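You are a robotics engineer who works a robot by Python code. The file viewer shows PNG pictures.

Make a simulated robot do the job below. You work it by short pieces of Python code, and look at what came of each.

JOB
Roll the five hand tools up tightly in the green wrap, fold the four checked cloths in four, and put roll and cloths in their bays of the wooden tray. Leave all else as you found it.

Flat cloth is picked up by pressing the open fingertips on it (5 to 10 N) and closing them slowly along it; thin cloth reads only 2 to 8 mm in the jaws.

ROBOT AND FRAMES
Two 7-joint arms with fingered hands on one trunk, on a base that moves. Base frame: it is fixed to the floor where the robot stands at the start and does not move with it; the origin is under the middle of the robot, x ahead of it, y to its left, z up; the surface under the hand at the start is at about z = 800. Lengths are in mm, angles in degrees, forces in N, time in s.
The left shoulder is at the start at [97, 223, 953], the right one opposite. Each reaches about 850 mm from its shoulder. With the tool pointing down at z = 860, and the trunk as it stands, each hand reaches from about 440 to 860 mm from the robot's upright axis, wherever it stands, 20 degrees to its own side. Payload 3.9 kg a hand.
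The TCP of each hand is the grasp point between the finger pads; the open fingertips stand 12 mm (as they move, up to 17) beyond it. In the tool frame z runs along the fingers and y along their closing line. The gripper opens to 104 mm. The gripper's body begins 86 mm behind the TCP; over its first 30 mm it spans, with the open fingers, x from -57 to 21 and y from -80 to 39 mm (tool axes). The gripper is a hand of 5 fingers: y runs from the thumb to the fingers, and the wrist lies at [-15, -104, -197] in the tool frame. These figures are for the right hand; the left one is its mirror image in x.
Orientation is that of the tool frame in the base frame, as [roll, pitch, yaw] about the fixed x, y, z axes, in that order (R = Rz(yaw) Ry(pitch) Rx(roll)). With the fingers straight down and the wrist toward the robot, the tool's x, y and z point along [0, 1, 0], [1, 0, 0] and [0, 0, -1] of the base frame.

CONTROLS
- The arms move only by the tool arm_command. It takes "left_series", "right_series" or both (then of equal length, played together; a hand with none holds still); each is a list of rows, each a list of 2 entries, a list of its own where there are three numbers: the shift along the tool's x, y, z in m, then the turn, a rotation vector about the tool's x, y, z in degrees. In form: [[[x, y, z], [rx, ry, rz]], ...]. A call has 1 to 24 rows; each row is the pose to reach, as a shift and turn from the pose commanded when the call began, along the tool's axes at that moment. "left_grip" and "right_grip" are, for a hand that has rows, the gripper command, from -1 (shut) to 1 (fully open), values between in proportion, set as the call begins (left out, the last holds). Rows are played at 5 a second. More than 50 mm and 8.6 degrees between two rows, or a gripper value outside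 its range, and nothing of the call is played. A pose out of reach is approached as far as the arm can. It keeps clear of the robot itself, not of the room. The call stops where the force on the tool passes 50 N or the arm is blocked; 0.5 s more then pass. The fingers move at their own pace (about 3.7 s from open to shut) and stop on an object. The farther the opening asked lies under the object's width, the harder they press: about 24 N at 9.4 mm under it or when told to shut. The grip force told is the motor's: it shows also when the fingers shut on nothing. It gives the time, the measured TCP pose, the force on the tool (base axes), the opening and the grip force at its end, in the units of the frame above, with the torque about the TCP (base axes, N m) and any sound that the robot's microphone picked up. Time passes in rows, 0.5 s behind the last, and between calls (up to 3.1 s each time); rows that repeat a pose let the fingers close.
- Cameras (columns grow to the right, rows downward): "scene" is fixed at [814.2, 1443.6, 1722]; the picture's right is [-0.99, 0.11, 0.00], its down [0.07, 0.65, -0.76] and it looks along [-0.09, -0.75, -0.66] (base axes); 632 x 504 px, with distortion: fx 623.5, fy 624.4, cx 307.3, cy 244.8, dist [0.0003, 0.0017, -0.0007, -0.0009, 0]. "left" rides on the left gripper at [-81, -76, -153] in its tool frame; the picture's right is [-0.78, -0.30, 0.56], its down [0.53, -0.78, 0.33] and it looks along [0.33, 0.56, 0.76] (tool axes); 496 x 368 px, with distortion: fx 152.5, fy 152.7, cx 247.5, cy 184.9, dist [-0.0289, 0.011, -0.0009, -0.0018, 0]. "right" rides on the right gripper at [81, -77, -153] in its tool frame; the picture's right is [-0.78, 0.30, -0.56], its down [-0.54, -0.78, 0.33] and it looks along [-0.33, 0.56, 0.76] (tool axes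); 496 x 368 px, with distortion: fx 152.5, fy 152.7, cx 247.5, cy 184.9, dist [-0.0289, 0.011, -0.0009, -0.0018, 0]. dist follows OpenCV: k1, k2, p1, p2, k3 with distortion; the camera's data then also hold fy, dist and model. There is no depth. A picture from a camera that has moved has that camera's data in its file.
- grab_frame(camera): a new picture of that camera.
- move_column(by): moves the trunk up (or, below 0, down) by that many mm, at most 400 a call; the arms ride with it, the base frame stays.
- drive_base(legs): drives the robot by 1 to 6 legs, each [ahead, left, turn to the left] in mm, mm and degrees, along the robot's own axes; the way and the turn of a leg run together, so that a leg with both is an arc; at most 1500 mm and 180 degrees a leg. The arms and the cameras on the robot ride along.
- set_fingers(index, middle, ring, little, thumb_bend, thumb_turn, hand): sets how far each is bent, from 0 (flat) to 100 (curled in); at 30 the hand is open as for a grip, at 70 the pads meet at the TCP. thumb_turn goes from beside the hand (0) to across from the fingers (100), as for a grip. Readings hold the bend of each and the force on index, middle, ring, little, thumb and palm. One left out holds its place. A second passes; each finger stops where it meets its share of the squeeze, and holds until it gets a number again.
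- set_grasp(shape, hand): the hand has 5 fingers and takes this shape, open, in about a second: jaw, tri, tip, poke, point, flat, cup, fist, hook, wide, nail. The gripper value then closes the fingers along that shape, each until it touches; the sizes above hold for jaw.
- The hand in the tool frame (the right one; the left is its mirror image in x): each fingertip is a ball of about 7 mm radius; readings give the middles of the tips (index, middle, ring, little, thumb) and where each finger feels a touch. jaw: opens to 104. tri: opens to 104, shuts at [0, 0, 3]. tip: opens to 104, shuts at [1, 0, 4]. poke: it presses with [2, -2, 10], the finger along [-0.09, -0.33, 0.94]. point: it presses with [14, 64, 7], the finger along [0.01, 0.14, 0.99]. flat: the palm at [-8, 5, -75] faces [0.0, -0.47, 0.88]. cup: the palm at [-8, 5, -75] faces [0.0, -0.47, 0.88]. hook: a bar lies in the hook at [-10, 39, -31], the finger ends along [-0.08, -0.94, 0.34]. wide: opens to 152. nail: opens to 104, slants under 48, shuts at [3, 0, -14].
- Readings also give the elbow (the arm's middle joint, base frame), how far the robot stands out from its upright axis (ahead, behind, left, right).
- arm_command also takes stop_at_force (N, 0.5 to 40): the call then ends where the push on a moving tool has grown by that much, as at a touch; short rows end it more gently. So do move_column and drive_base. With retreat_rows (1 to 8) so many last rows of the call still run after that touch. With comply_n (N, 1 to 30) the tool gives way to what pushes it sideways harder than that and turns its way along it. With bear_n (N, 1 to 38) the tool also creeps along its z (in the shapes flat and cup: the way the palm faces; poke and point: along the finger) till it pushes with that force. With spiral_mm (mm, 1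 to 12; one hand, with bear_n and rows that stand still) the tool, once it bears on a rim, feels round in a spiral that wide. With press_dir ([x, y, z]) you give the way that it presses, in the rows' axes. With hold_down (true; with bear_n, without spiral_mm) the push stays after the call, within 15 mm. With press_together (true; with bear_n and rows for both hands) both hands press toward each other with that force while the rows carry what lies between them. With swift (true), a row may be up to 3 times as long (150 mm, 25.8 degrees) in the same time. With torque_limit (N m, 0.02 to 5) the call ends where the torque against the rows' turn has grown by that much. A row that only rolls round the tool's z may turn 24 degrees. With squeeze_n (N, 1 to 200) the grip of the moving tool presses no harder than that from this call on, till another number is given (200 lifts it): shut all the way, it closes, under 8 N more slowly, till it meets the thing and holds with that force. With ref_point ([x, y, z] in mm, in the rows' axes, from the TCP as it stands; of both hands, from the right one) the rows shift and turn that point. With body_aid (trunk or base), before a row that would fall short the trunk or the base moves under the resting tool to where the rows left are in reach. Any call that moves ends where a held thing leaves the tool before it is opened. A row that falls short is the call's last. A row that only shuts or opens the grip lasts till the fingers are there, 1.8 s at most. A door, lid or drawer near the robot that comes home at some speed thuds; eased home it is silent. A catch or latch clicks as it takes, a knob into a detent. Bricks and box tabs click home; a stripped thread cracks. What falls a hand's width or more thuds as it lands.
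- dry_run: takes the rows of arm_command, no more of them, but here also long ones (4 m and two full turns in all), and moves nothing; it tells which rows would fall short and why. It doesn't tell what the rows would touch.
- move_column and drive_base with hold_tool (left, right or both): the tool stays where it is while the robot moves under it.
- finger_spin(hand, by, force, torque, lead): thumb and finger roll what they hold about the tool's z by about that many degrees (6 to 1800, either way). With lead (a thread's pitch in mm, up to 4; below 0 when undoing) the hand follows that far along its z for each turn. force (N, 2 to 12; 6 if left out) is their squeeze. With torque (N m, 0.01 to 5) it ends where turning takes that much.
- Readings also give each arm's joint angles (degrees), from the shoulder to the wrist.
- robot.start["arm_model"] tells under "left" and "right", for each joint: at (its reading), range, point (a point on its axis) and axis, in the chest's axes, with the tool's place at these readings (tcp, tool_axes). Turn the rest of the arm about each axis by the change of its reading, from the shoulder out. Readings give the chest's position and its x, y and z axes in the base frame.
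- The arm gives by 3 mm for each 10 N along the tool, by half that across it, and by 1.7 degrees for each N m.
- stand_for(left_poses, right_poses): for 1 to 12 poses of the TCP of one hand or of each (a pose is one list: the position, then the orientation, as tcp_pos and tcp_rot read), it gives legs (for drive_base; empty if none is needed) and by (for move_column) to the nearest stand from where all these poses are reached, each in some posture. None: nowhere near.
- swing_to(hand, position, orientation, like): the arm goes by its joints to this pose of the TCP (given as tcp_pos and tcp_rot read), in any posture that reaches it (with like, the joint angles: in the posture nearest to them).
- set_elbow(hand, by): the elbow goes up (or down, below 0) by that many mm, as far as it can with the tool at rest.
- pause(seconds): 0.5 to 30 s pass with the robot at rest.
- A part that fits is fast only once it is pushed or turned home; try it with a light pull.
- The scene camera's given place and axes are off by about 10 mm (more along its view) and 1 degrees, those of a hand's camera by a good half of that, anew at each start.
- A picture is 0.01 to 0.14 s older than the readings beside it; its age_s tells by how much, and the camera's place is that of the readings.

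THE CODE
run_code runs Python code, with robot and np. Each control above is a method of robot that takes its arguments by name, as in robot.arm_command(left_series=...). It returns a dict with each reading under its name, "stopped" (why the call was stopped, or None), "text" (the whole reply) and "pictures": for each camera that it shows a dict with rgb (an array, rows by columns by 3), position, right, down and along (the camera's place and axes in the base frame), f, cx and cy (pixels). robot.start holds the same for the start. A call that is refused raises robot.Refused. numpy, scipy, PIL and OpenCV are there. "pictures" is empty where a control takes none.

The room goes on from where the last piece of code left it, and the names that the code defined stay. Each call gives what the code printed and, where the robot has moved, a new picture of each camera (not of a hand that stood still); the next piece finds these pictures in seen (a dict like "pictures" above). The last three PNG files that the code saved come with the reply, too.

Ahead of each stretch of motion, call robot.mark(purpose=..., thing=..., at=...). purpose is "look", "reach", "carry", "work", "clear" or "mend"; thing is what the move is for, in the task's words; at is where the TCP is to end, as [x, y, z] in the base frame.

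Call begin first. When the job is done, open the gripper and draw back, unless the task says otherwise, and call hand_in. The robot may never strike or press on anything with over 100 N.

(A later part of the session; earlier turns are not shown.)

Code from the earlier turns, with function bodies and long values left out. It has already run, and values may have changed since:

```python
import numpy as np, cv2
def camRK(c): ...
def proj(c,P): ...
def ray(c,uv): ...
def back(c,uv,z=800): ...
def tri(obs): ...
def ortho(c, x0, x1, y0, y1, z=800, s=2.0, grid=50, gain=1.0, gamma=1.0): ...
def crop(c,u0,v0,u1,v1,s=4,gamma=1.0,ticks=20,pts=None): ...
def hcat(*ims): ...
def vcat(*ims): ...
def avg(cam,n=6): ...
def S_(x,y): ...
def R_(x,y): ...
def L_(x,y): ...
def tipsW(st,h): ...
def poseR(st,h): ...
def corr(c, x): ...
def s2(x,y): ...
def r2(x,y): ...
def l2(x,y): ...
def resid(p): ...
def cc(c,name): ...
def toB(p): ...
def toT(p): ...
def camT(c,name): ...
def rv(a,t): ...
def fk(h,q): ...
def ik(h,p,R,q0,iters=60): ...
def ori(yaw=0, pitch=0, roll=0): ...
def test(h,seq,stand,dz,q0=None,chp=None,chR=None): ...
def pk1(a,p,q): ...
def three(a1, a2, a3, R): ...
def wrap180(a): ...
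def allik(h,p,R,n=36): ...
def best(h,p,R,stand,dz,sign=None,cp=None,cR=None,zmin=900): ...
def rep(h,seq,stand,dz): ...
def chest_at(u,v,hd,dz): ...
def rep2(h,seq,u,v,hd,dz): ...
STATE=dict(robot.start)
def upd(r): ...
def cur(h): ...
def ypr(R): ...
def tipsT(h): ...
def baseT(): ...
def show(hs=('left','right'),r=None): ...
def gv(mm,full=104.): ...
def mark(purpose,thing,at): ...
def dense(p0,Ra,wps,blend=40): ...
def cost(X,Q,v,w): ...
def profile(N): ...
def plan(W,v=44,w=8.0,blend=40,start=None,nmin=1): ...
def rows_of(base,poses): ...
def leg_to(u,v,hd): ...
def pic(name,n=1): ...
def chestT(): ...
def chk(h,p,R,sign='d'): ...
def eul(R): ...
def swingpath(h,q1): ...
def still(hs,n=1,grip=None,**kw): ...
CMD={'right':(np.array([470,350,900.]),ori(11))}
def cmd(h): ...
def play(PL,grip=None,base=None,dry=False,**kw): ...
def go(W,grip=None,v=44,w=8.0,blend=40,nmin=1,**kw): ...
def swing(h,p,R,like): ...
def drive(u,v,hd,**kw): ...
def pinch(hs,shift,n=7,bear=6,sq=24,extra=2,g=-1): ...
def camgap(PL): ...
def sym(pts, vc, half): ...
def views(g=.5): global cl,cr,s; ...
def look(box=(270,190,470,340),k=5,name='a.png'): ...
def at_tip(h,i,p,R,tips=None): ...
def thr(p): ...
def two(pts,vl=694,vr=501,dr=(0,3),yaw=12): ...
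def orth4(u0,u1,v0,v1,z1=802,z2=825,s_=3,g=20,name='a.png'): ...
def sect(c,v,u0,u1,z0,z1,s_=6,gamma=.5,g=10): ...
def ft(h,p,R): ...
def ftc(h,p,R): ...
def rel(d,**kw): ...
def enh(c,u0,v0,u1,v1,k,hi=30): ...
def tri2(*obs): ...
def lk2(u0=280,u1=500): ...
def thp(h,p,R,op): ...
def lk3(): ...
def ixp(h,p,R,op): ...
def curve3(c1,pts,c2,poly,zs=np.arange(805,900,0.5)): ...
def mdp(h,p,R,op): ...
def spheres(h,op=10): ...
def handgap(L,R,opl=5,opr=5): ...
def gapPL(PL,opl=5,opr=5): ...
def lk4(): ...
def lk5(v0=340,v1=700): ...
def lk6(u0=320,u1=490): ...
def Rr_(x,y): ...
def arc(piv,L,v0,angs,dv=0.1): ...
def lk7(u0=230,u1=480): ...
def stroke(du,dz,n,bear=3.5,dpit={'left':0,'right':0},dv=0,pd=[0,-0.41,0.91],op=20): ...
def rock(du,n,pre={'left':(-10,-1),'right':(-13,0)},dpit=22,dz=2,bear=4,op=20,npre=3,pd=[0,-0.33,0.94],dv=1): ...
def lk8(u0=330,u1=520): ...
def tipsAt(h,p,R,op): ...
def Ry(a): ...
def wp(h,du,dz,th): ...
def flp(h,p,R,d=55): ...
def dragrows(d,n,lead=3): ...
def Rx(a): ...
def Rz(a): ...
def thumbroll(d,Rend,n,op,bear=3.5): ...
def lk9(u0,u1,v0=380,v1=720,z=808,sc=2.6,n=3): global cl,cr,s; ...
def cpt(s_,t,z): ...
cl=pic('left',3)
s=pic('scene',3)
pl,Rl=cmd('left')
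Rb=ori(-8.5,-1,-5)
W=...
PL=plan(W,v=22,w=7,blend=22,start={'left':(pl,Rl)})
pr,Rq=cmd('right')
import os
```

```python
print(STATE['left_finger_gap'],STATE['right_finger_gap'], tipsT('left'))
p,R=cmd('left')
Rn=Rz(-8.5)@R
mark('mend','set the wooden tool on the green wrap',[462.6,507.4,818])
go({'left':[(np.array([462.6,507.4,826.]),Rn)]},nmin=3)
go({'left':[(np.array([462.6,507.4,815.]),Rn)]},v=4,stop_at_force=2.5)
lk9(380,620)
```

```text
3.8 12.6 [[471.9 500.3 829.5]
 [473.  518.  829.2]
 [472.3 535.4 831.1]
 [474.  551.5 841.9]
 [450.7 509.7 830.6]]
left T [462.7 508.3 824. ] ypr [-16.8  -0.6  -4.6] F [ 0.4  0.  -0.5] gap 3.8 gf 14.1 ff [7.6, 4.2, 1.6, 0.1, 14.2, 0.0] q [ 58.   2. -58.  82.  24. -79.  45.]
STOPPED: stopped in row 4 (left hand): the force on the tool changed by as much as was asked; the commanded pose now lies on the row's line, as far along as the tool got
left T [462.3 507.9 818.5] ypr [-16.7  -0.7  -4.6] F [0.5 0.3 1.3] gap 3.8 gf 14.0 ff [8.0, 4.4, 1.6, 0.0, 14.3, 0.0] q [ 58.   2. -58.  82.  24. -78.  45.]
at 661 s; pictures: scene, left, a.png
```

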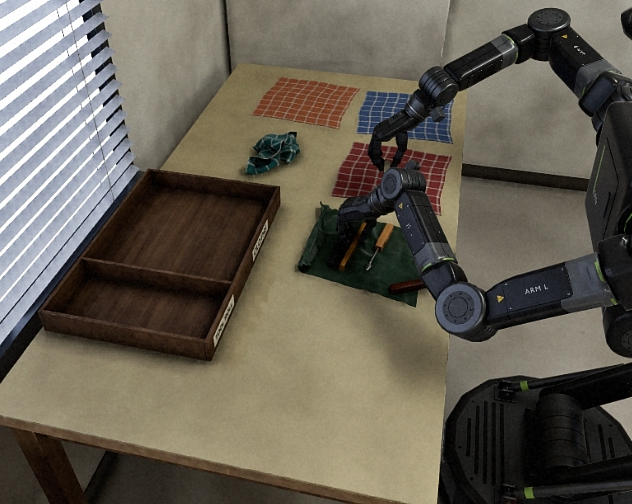

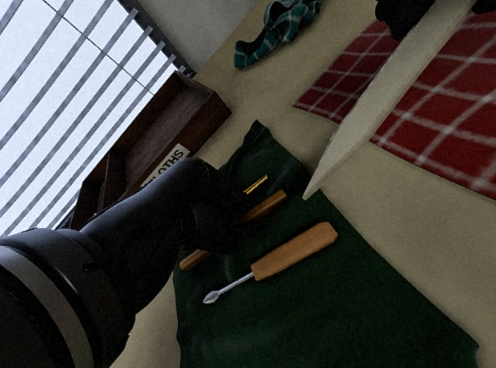

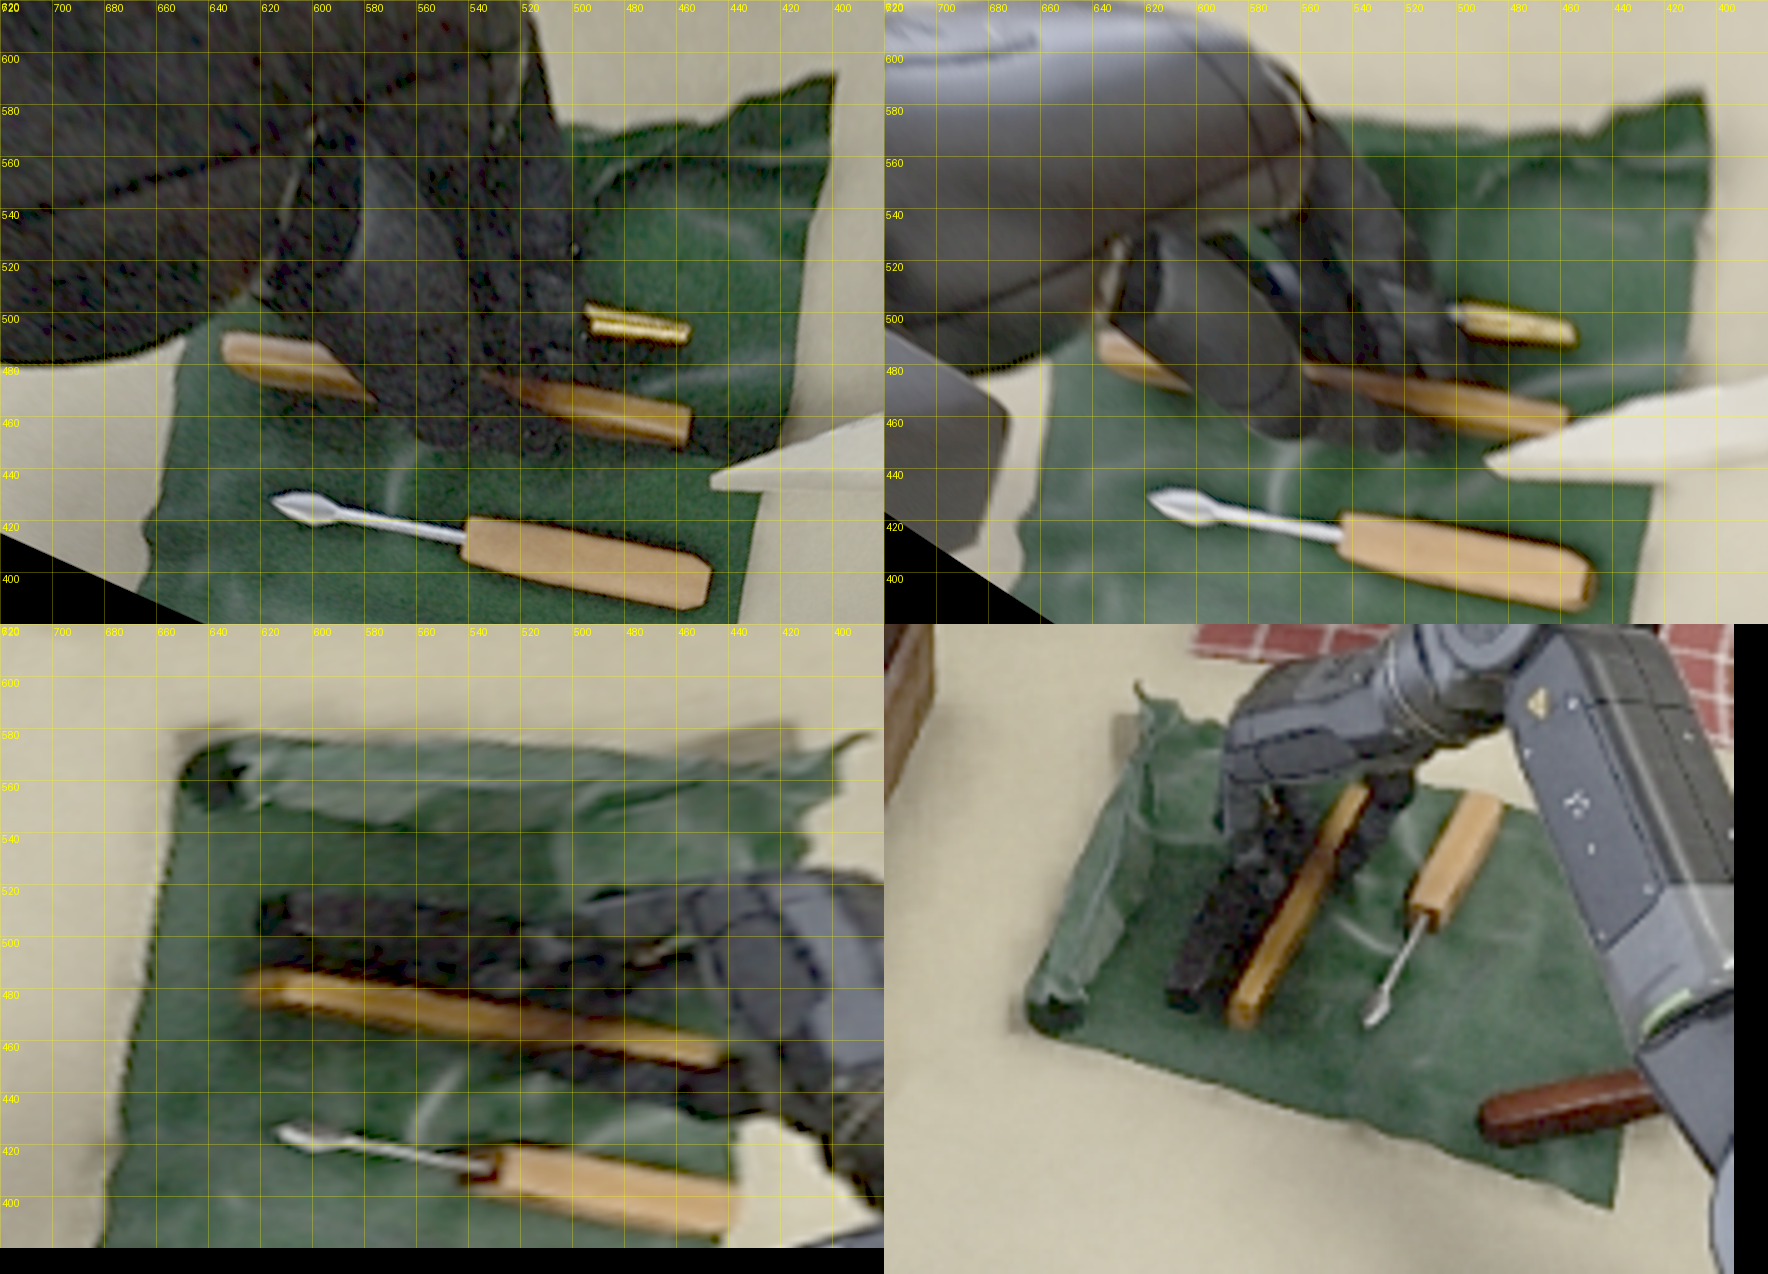

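```python
p,R=cur('left')
mark('clear','let go of the wooden tool',[462,508,850])
still(['left'],3,{'left':gv(16)})
CMD.pop('left',None)
Rr=ori(-62,-1,0)
W={'left':[(p+np.array([0,0,45.]),R),(np.array([380,590,885.]),ori(-42,-1,-2)),(np.array([314,636,865.]),Rr)]}
PL=plan(W,start={'left':cmd('left')})
play(PL,dry=True); print(gapPL(PL,16,13))
```

```text
left T [462.  507.8 818. ] ypr [-16.8  -0.6  -4.6] F [ 0.  -0.1  0. ] gap 15.0 gf 0.2 ff [0.1, 0.1, 0.1, 0.1, 0.0, 0.0] q [ 58.   2. -58.  82.  24. -78.  45.]
dry 9 every row is in reach
left fingertips at the last pose, as now bent (base frame): [[493.0, 493.0, 860.0], [510.0, 496.0, 860.0], [527.0, 498.0, 863.0], [542.0, 499.0, 877.0], [494.0, 524.0, 861.0]]
(np.float64(75.6), 34, 34)
at 663 s; pictures: scene, left
```

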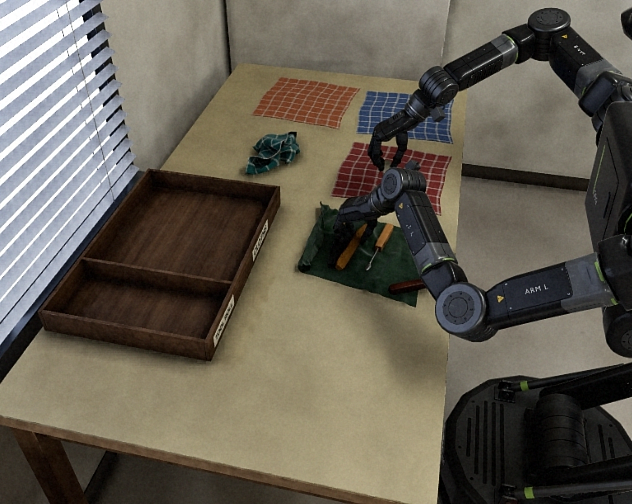

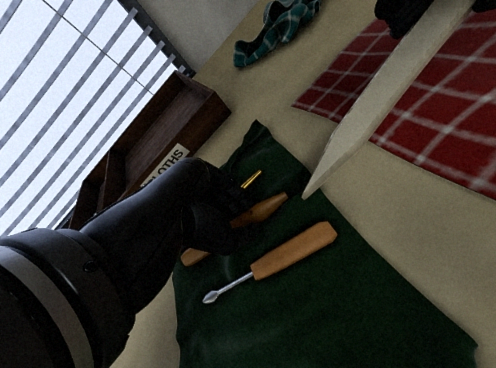

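```python
mark('mend','reach for the red tool',[314,636,865])
PL=plan(W,start={'left':cmd('left')})
play(PL)
lk9(200,620)
```

```text
left T [314.3 636.5 864.2] ypr [-62.3  -1.4  -0.2] F [0.2 0.2 0.1] gap 15.0 gf 0.1 ff [0.0, 0.0, 0.1, 0.0, 0.0, 0.0] q [ 50.  33. -50. 121.  59. -78.   5.]
at 665 s; pictures: scene, left
```

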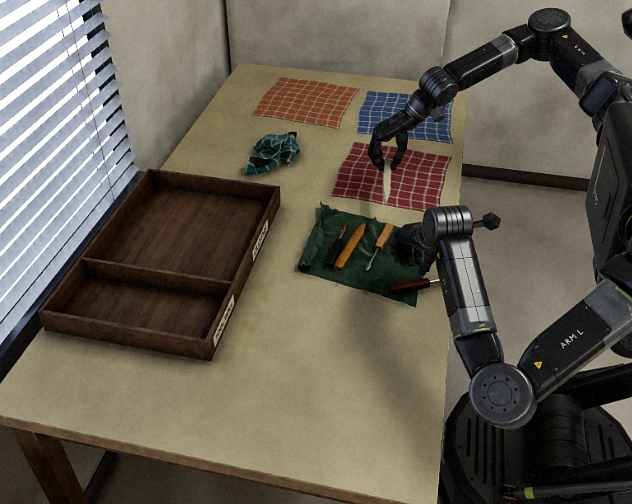

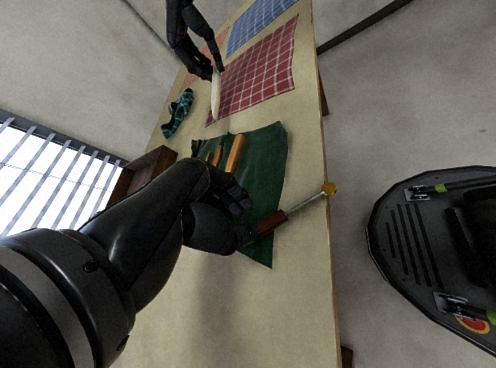

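```python
import time
views()
hcat(ortho(s,200,600,400,720,z=810,s=2.8,gamma=.45,grid=20),ortho(cl,200,600,400,720,z=810,s=2.8,gamma=.45,grid=20)).save('b.png')
```

```text
at 665 s; pictures: b.png
```

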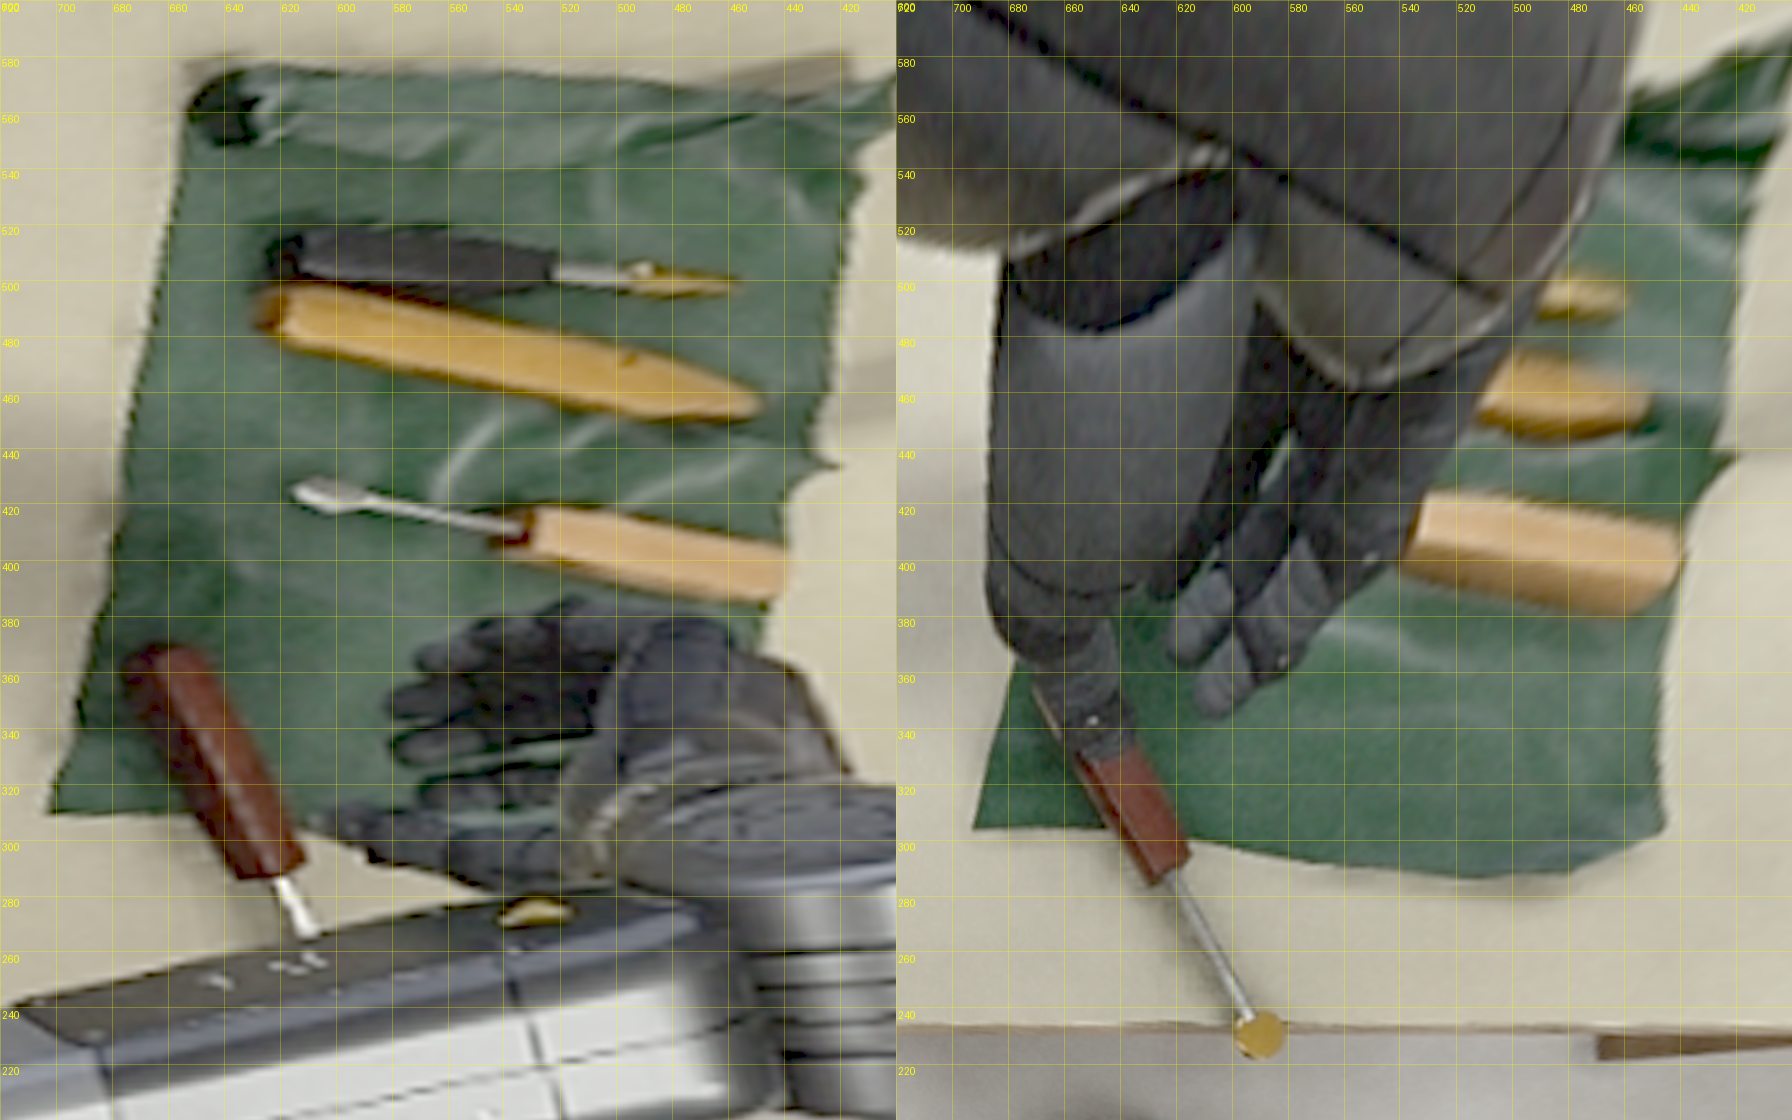

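```python
Rr=ori(-61,-1,0)
pg=np.array([314,636.5,815.5])
mark('mend','grip the red tool',pg)
go({'left':[(pg+[0,0,14],Rr)]},grip={'left':gv(36)},nmin=4)
go({'left':[(pg,Rr)]},v=8,stop_at_force=4)
print(tipsT('left'))
still(['left'],4,{'left':-1},squeeze_n=14); CMD.pop('left',None)
print(tipsT('left'))
views()
hcat(ortho(s,200,460,520,720,z=810,s=3.5,gamma=.45,grid=20),ortho(cl,200,460,520,720,z=810,s=3.5,gamma=.45,grid=20)).save('b.png')
```

```text
left T [315.  637.2 828.8] ypr [-61.3  -1.4   0.2] F [ 0.3  0.2 -0.2] gap 34.3 gf 0.0 ff [0.0, 0.0, 0.0, 0.1, 0.1, 0.1] q [ 46.  34. -52. 120.  54. -74.   4.]
left T [314.4 637.1 814.7] ypr [-61.3  -1.4   0.2] F [ 0.3 -0.2  0. ] gap 34.3 gf 0.1 ff [0.0, 0.1, 0.0, 0.0, 0.0, 0.1] q [ 45.  34. -52. 119.  53. -72.   3.]
[[321.5 612.3 811.5]
 [336.5 620.4 811.9]
 [351.4 628.2 814.5]
 [364.6 634.9 827.2]
 [302.7 659.6 811.9]]
left T [314.4 637.1 814.9] ypr [-61.3  -1.5   0.2] F [ 0.1 -0.1  0.2] gap 10.8 gf 14.4 ff [7.5, 4.8, 1.6, 0.1, 13.6, 0.0] q [ 45.  34. -52. 119.  53. -72.   3.]
[[316.3 621.8 811. ]
 [329.2 631.9 811. ]
 [343.  643.8 815.3]
 [356.3 649.6 827.1]
 [305.3 648.5 811.7]]
at 669 s; pictures: scene, left, b.png
```

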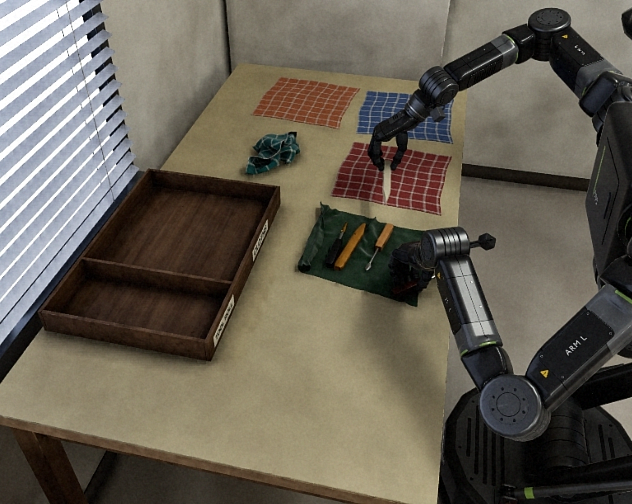

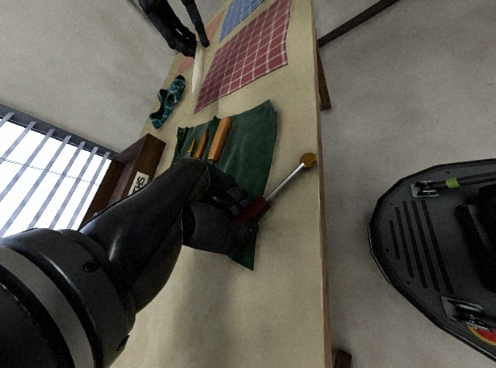

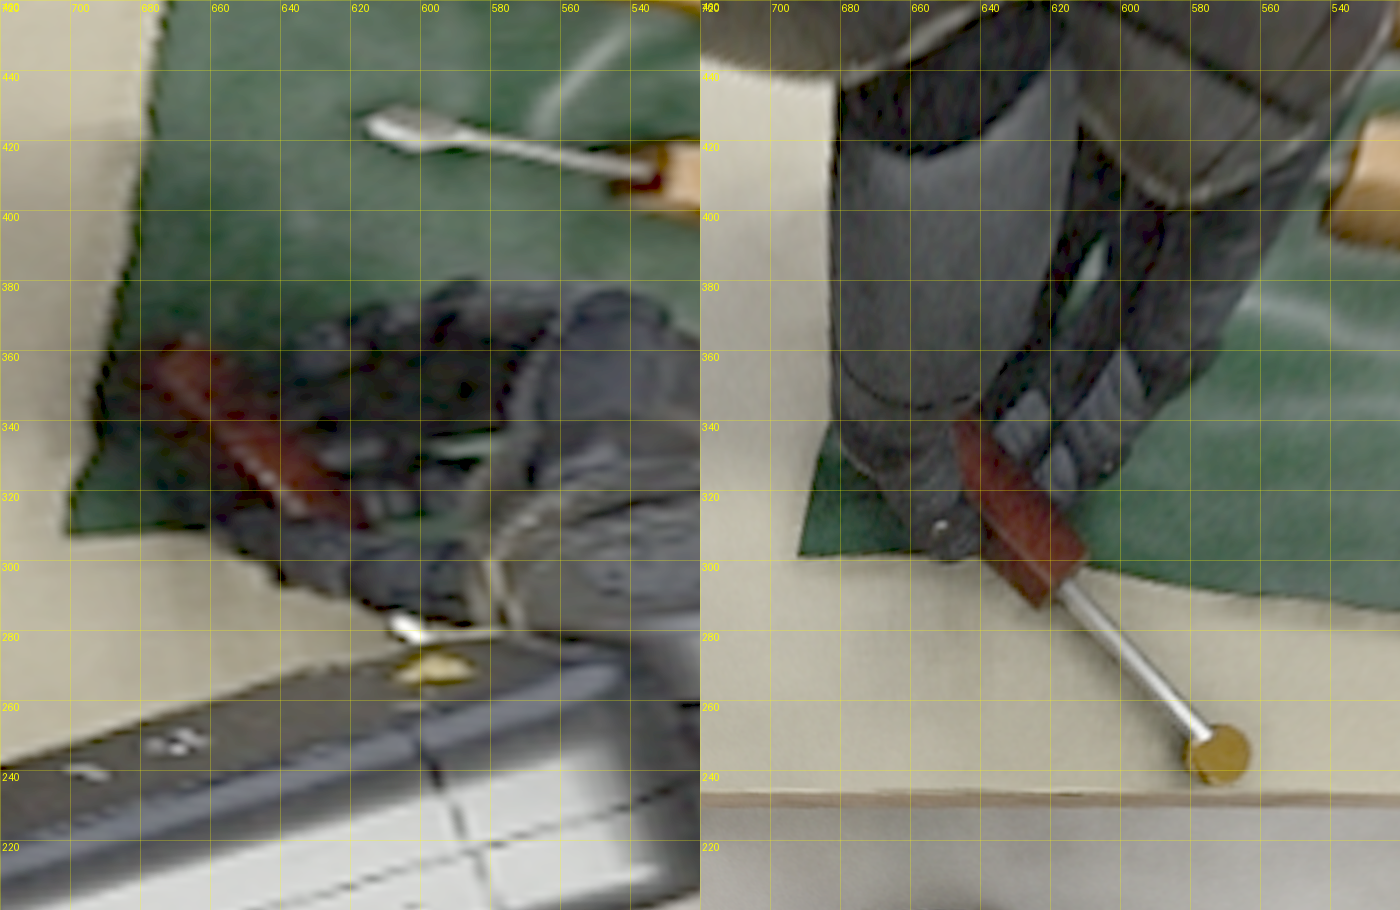

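```python
p,R=cur('left')
Rn=Rz(39)@R
pt=np.array([441.4,569.9,815.5])
mark('mend','lay the red tool beside the others',pt)
go({'left':[(p+[0,0,20],R)]},v=12,nmin=3)
views()
print(STATE['left_finger_gap'],STATE['left_wrist_force'])
crop(cl,150,100,350,300,s=4,gamma=.5,ticks=0).save('b.png')
```

```text
left T [315.1 637.5 835.1] ypr [-61.3  -1.3   0.1] F [ 0.2  0.2 -0.8] gap 10.8 gf 14.0 ff [7.3, 4.8, 1.7, 0.0, 13.7, 0.1] q [ 47.  34. -51. 120.  55. -75.   4.]
10.8 [0.2, 0.1, -0.8]
at 670 s; pictures: scene, left, b.png
```

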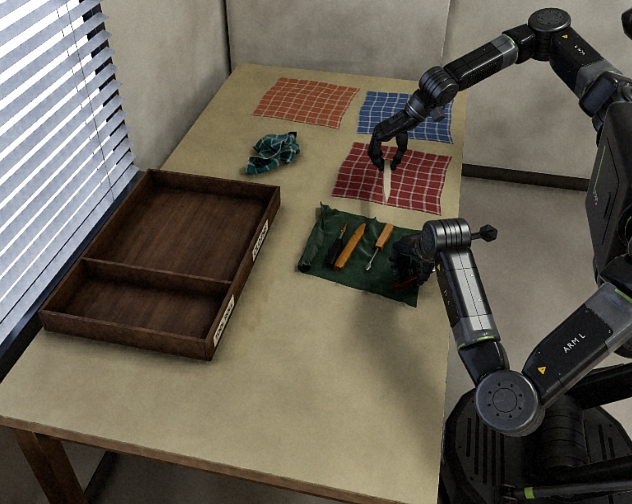

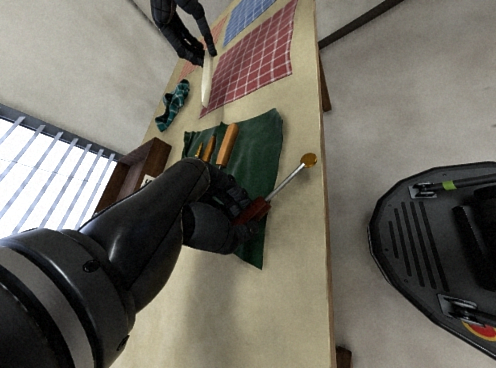

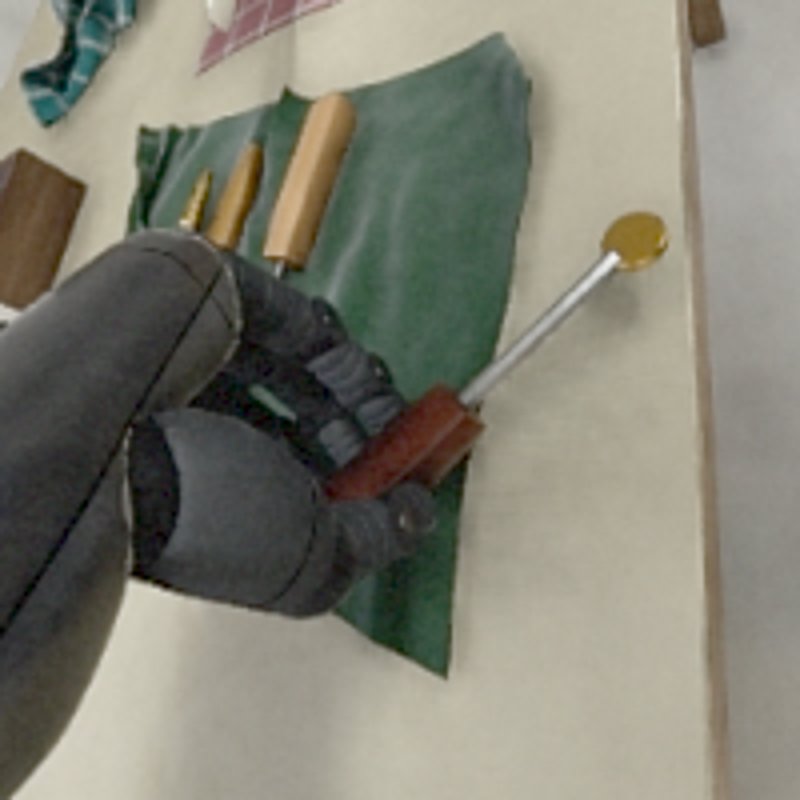

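```python
p,R=cmd('left')
W={'left':[(p+[10,-5,18],R),(pt+[-6,2,36],Rn),(pt+[0,0,10],Rn)]}
PL=plan(W,v=36,start={'left':cmd('left')}); print(gapPL(PL,11,13))
play(PL)
views()
hcat(ortho(s,360,600,400,680,z=816,s=3,gamma=.45,grid=20),ortho(cl,360,600,400,680,z=820,s=3,gamma=.45,grid=20)).save('b.png')
```

```text
(np.float64(129.3), 34, 34)
left T [441.6 570.2 824.8] ypr [-22.3  -1.1   0.4] F [ 0.1  0.  -0.4] gap 10.8 gf 14.4 ff [7.2, 5.0, 2.0, 0.0, 14.1, 0.0] q [ 55.  12. -56.  95.  25. -82.  37.]
at 672 s; pictures: scene, left, b.png
```

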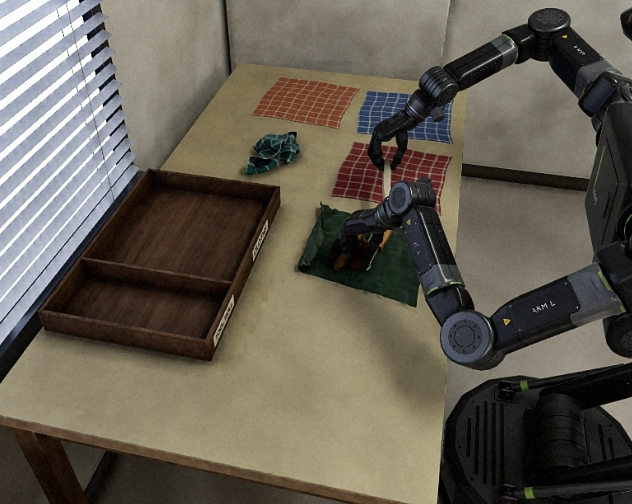

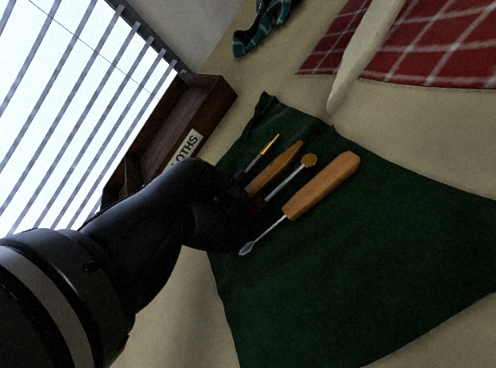

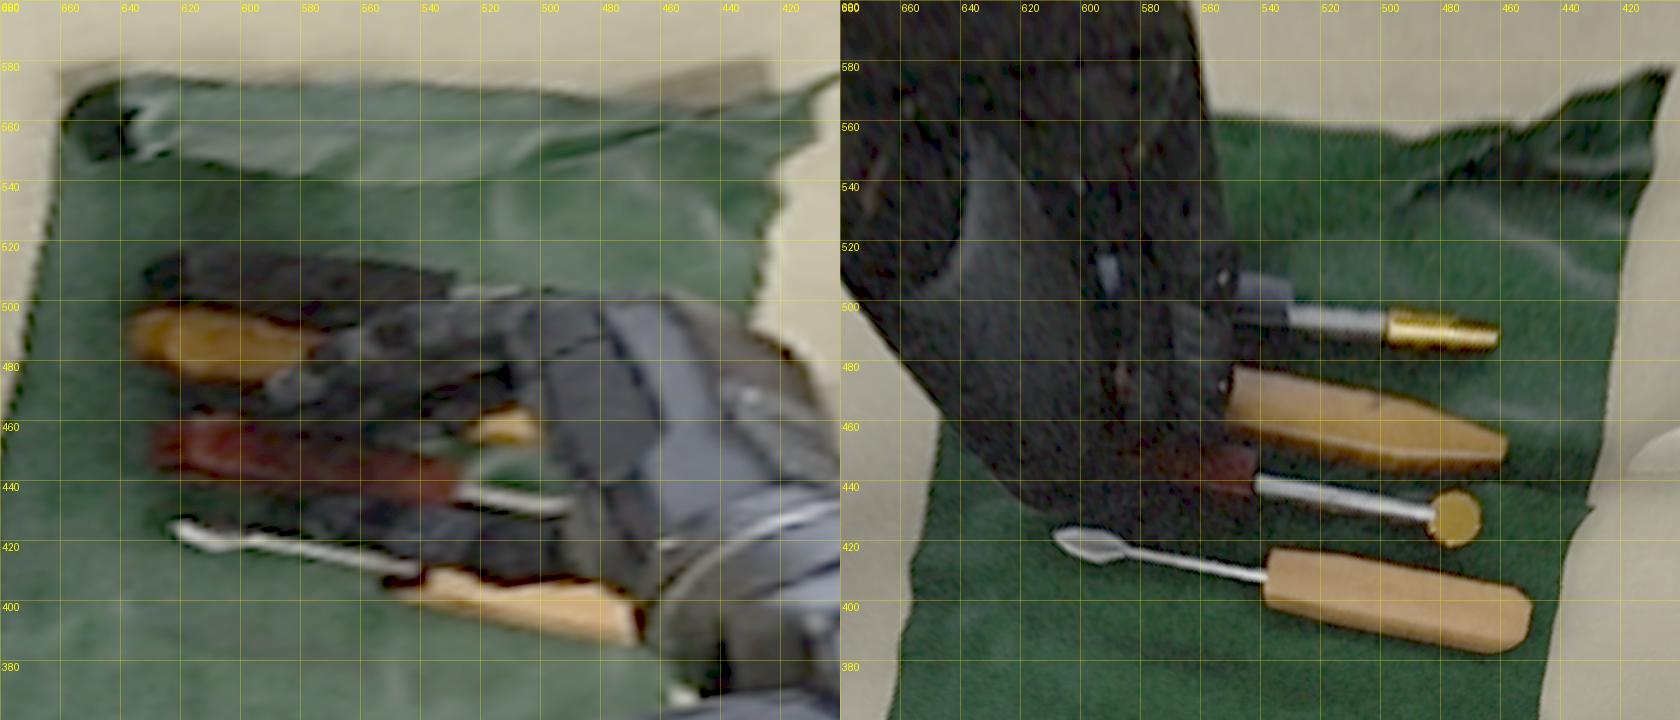

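```python
go({'left':[(pt+[0,0,-4],Rn)]},v=4,stop_at_force=2.2)
mark('clear','let go of the red tool',cpt(175,34,840))
still(['left'],3,{'left':gv(21)}); CMD.pop('left',None)
p,R=cur('left')
go({'left':[(p+[0,0,22],R),(cpt(165,34,845),ori(-8.5,-1,0))]},v=20,blend=15)
views()
hcat(ortho(s,360,600,400,680,z=810,s=3,gamma=.45,grid=20),ortho(cl,360,600,400,680,z=810,s=3,gamma=.45,grid=20)).save('b.png')
```

```text
STOPPED: stopped in row 5 (left hand): the force on the tool changed by as much as was asked; the commanded pose now lies on the row's line, as far along as the tool got
left T [441.4 569.9 814.3] ypr [-22.4  -1.1   0.5] F [-0.1  0.3  1. ] gap 10.5 gf 14.9 ff [8.3, 4.7, 2.0, 0.0, 15.1, 0.1] q [ 54.  12. -56.  94.  25. -81.  37.]
left T [441.7 570.1 814.1] ypr [-22.4  -1.1   0.4] F [0.3 0.1 0. ] gap 22.4 gf 0.1 ff [0.0, 0.0, 0.1, 0.0, 0.0, 0.1] q [ 54.  12. -56.  94.  25. -81.  37.]
left T [462.4 578.  845.6] ypr [-8.3 -0.9 -0.1] F [-0.1  0.2 -0.1] gap 22.0 gf 0.1 ff [0.0, 0.0, 0.1, 0.1, 0.1, 0.1] q [ 57.   8. -54.  92.  19. -90.  47.]
at 677 s; pictures: scene, left, b.png
```

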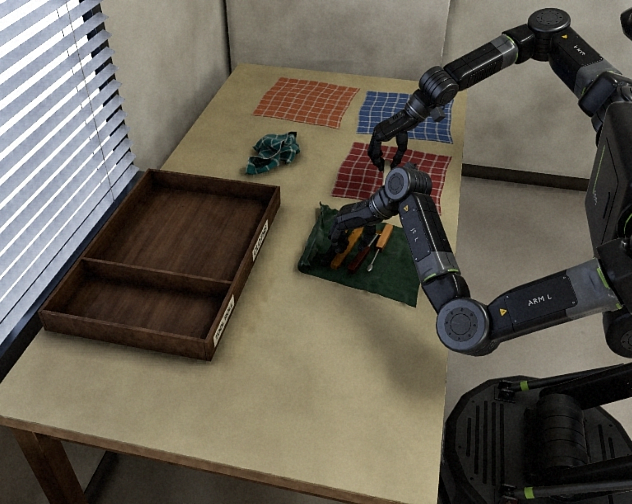

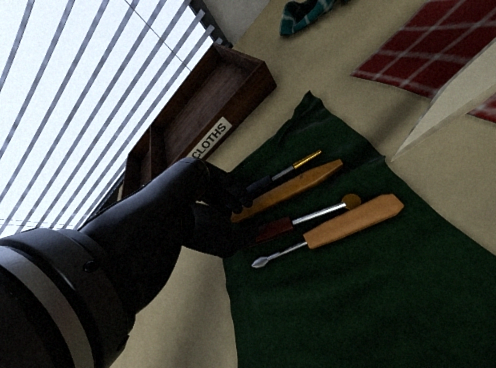

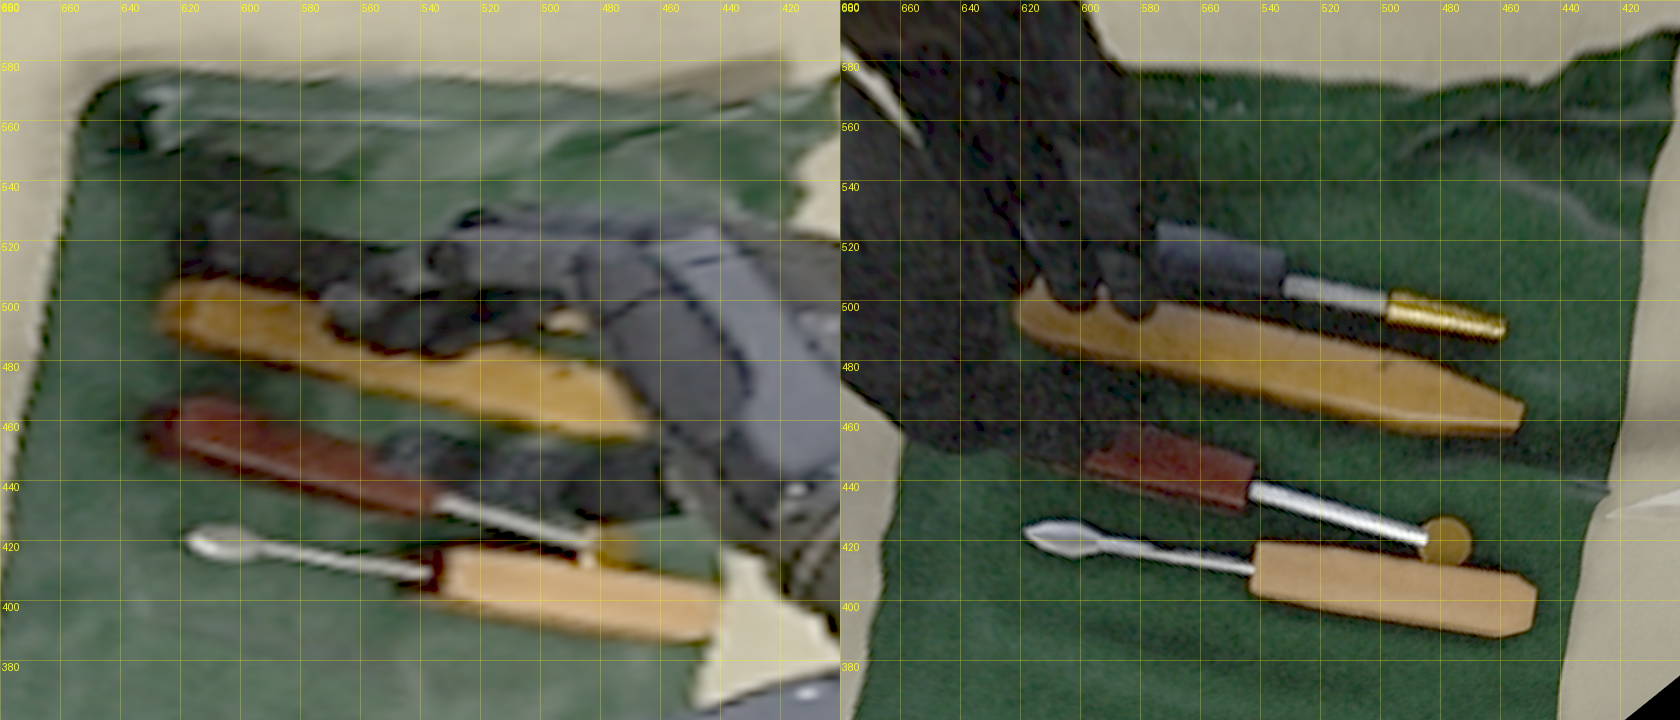

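```python
Rg=ori(-9.5,-1,0)
pg=cpt(184,20,815.5)
print(tipsAt('left',pg,Rg,90))
mark('work','gather the tools into a row',pg)
go({'left':[(pg+[0,0,18],Rg)]},grip={'left':gv(90)},nmin=7)
print(tipsT('left'))
views()
hcat(ortho(s,360,600,400,680,z=810,s=3,gamma=.45,grid=20),ortho(cl,360,600,400,680,z=810,s=3,gamma=.45,grid=20)).save('b.png')
```

```text
[[530.3 545.9 813.4]
 [533.1 562.6 812.4]
 [536.8 579.3 816.4]
 [536.  594.6 835.4]
 [426.7 569.3 812.6]]
left T [479.2 560.6 833.9] ypr [-9.4 -1.3 -0.2] F [-0.1 -0.  -0.1] gap 91.0 gf 0.1 ff [0.1, 0.0, 0.0, 0.0, 0.0, 0.1] q [ 58.   5. -54.  85.  19. -85.  46.]
[[529.5 546.  830.9]
 [532.5 562.7 831. ]
 [535.2 578.8 834.8]
 [537.5 594.3 850.4]
 [427.1 569.4 829.5]]
at 678 s; pictures: scene, left, b.png
```

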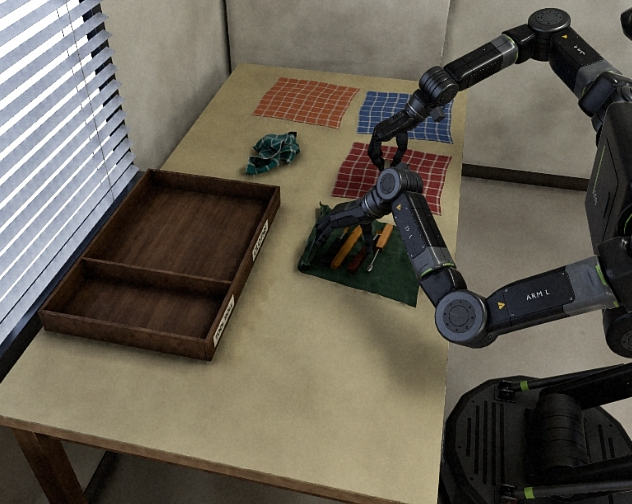

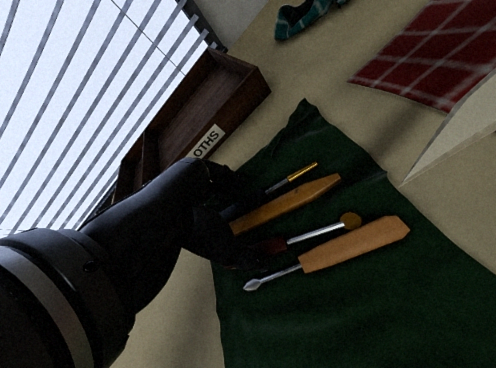

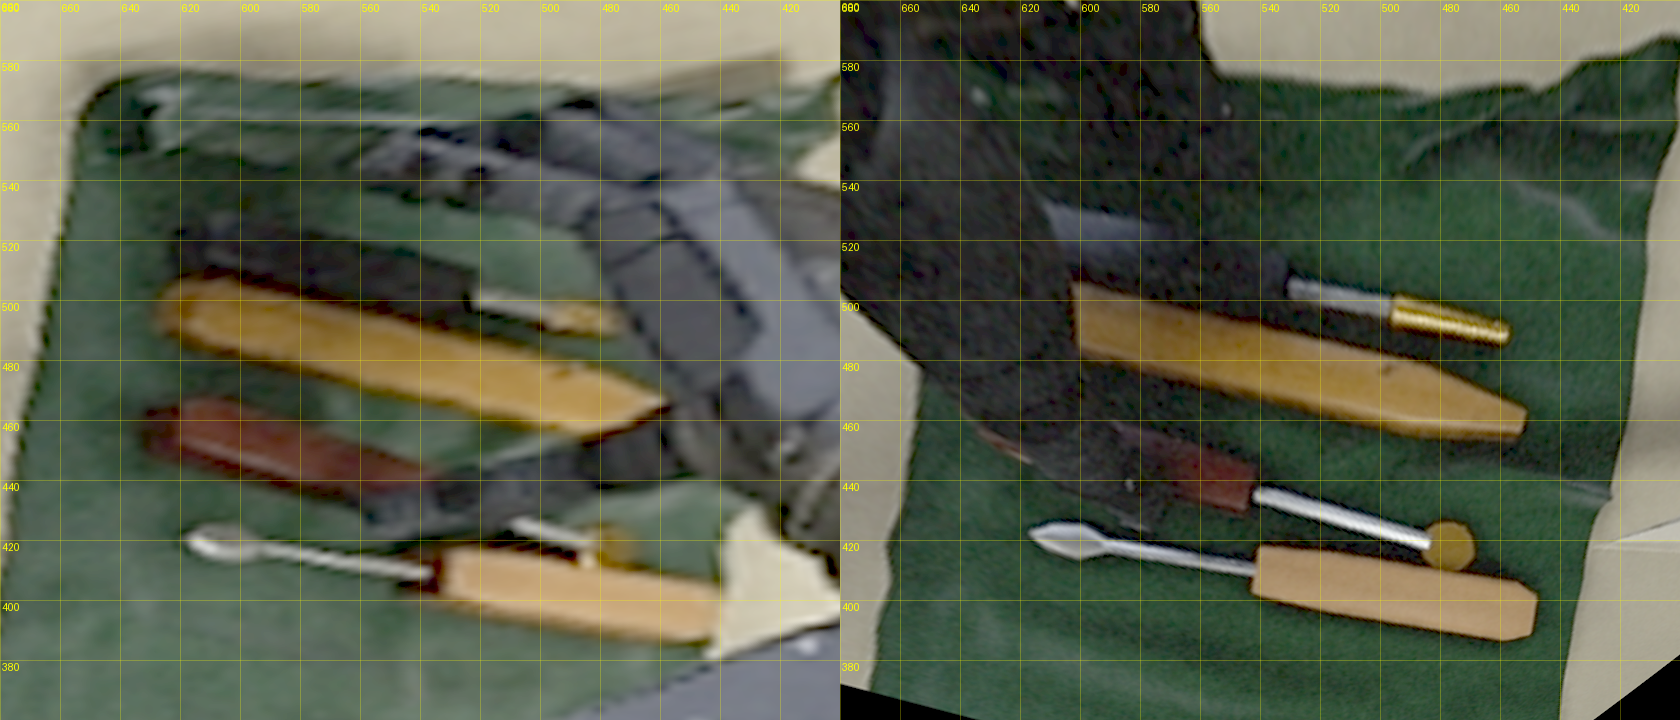

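```python
go({'left':[(pg,Rg)]},v=8,stop_at_force=3.5)
p,R=cmd('left')
go({'left':[(p+R[:,1]*5,R)]},grip={'left':gv(54)},nmin=7,squeeze_n=3)
print(tipsT('left'))
views()
hcat(ortho(s,360,600,400,680,z=810,s=3,gamma=.45,grid=20),ortho(cl,360,600,400,680,z=810,s=3,gamma=.45,grid=20)).save('b.png')
```

```text
left T [479. 560. 816.] ypr [-9.4 -1.3 -0.2] F [-0.1  0.2  0.2] gap 91.0 gf 0.1 ff [0.1, 0.1, 0.0, 0.1, 0.1, 0.0] q [ 56.   5. -55.  84.  17. -83.  46.]
left T [483.8 559.4 816. ] ypr [-9.4 -1.2 -0.2] F [-0.5  0.   0.1] gap 53.9 gf 0.1 ff [0.0, 0.1, 0.0, 0.0, 0.5, 0.1] q [ 57.   5. -55.  83.  18. -82.  46.]
[[516.2 548.1 812.7]
 [518.8 565.6 813.2]
 [522.5 581.8 815.3]
 [526.9 595.4 828.8]
 [449.2 565.8 812.4]]
at 683 s; pictures: scene, left, b.png
```

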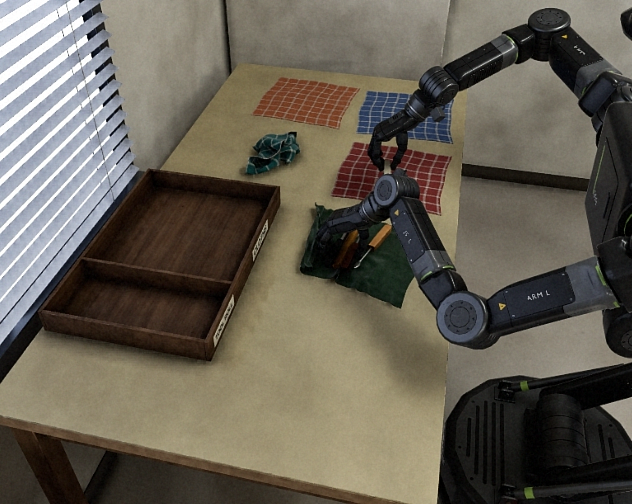

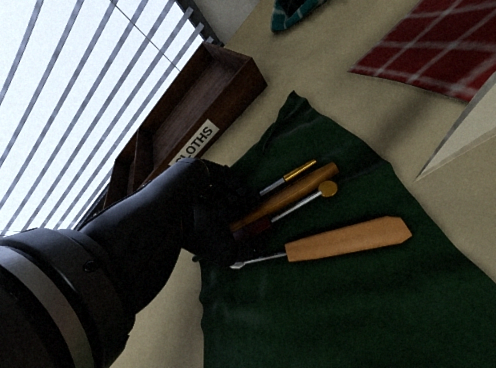

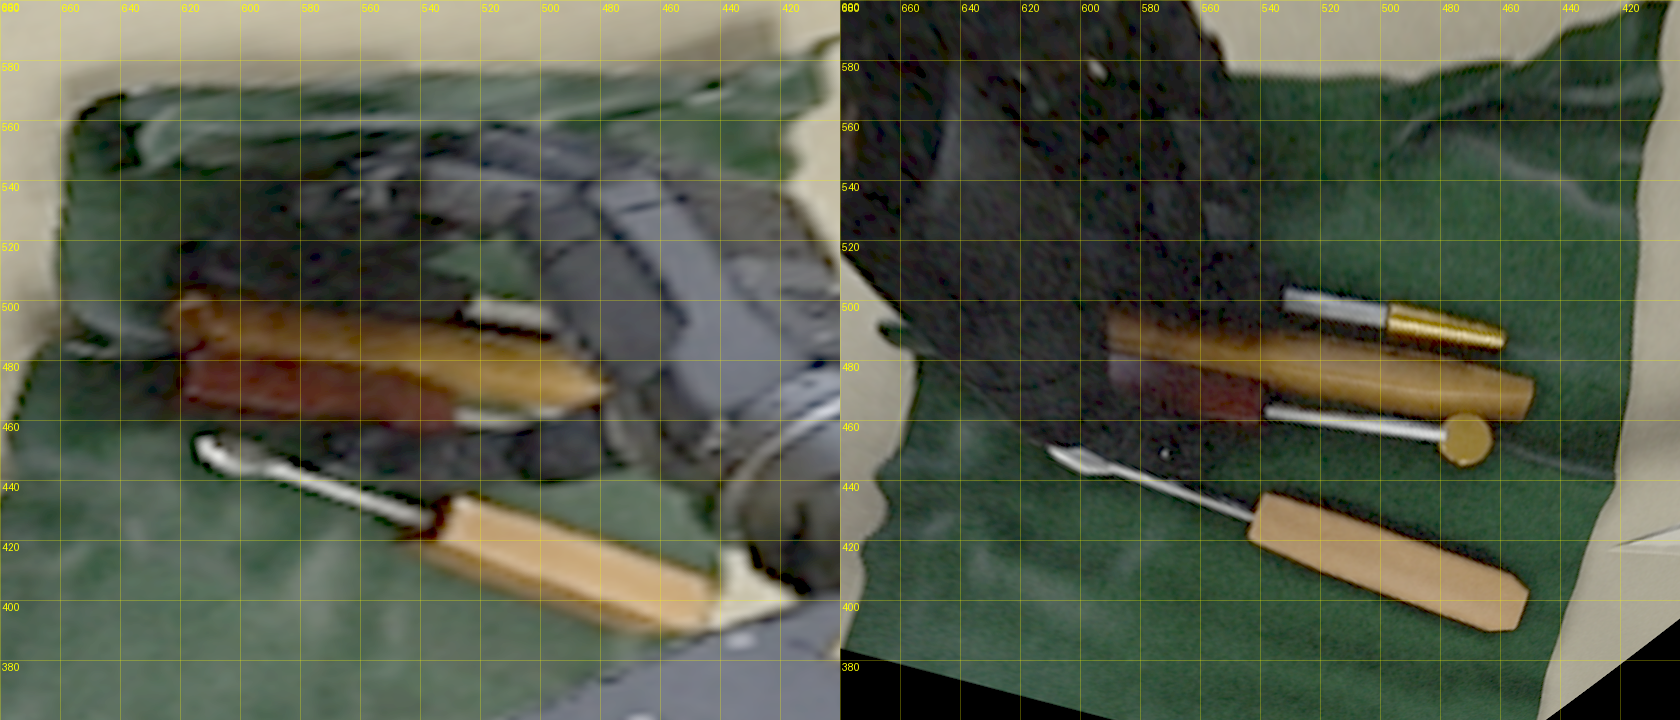

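```python
s=pic('scene',8); cl=pic('left',8); cr=pic('right',8)
vcat(hcat(crop(s,290,195,430,315,s=7,gamma=.45,ticks=0),crop(cr,150,60,400,300,s=3.5,gamma=.45,ticks=0)),hcat(ortho(s,260,610,380,720,z=804,s=2.6,gamma=.45,grid=20),ortho(cr,260,610,380,720,z=804,s=2.6,gamma=.45,grid=20))).save('b.png')
```

```text
at 683 s; pictures: b.png
```

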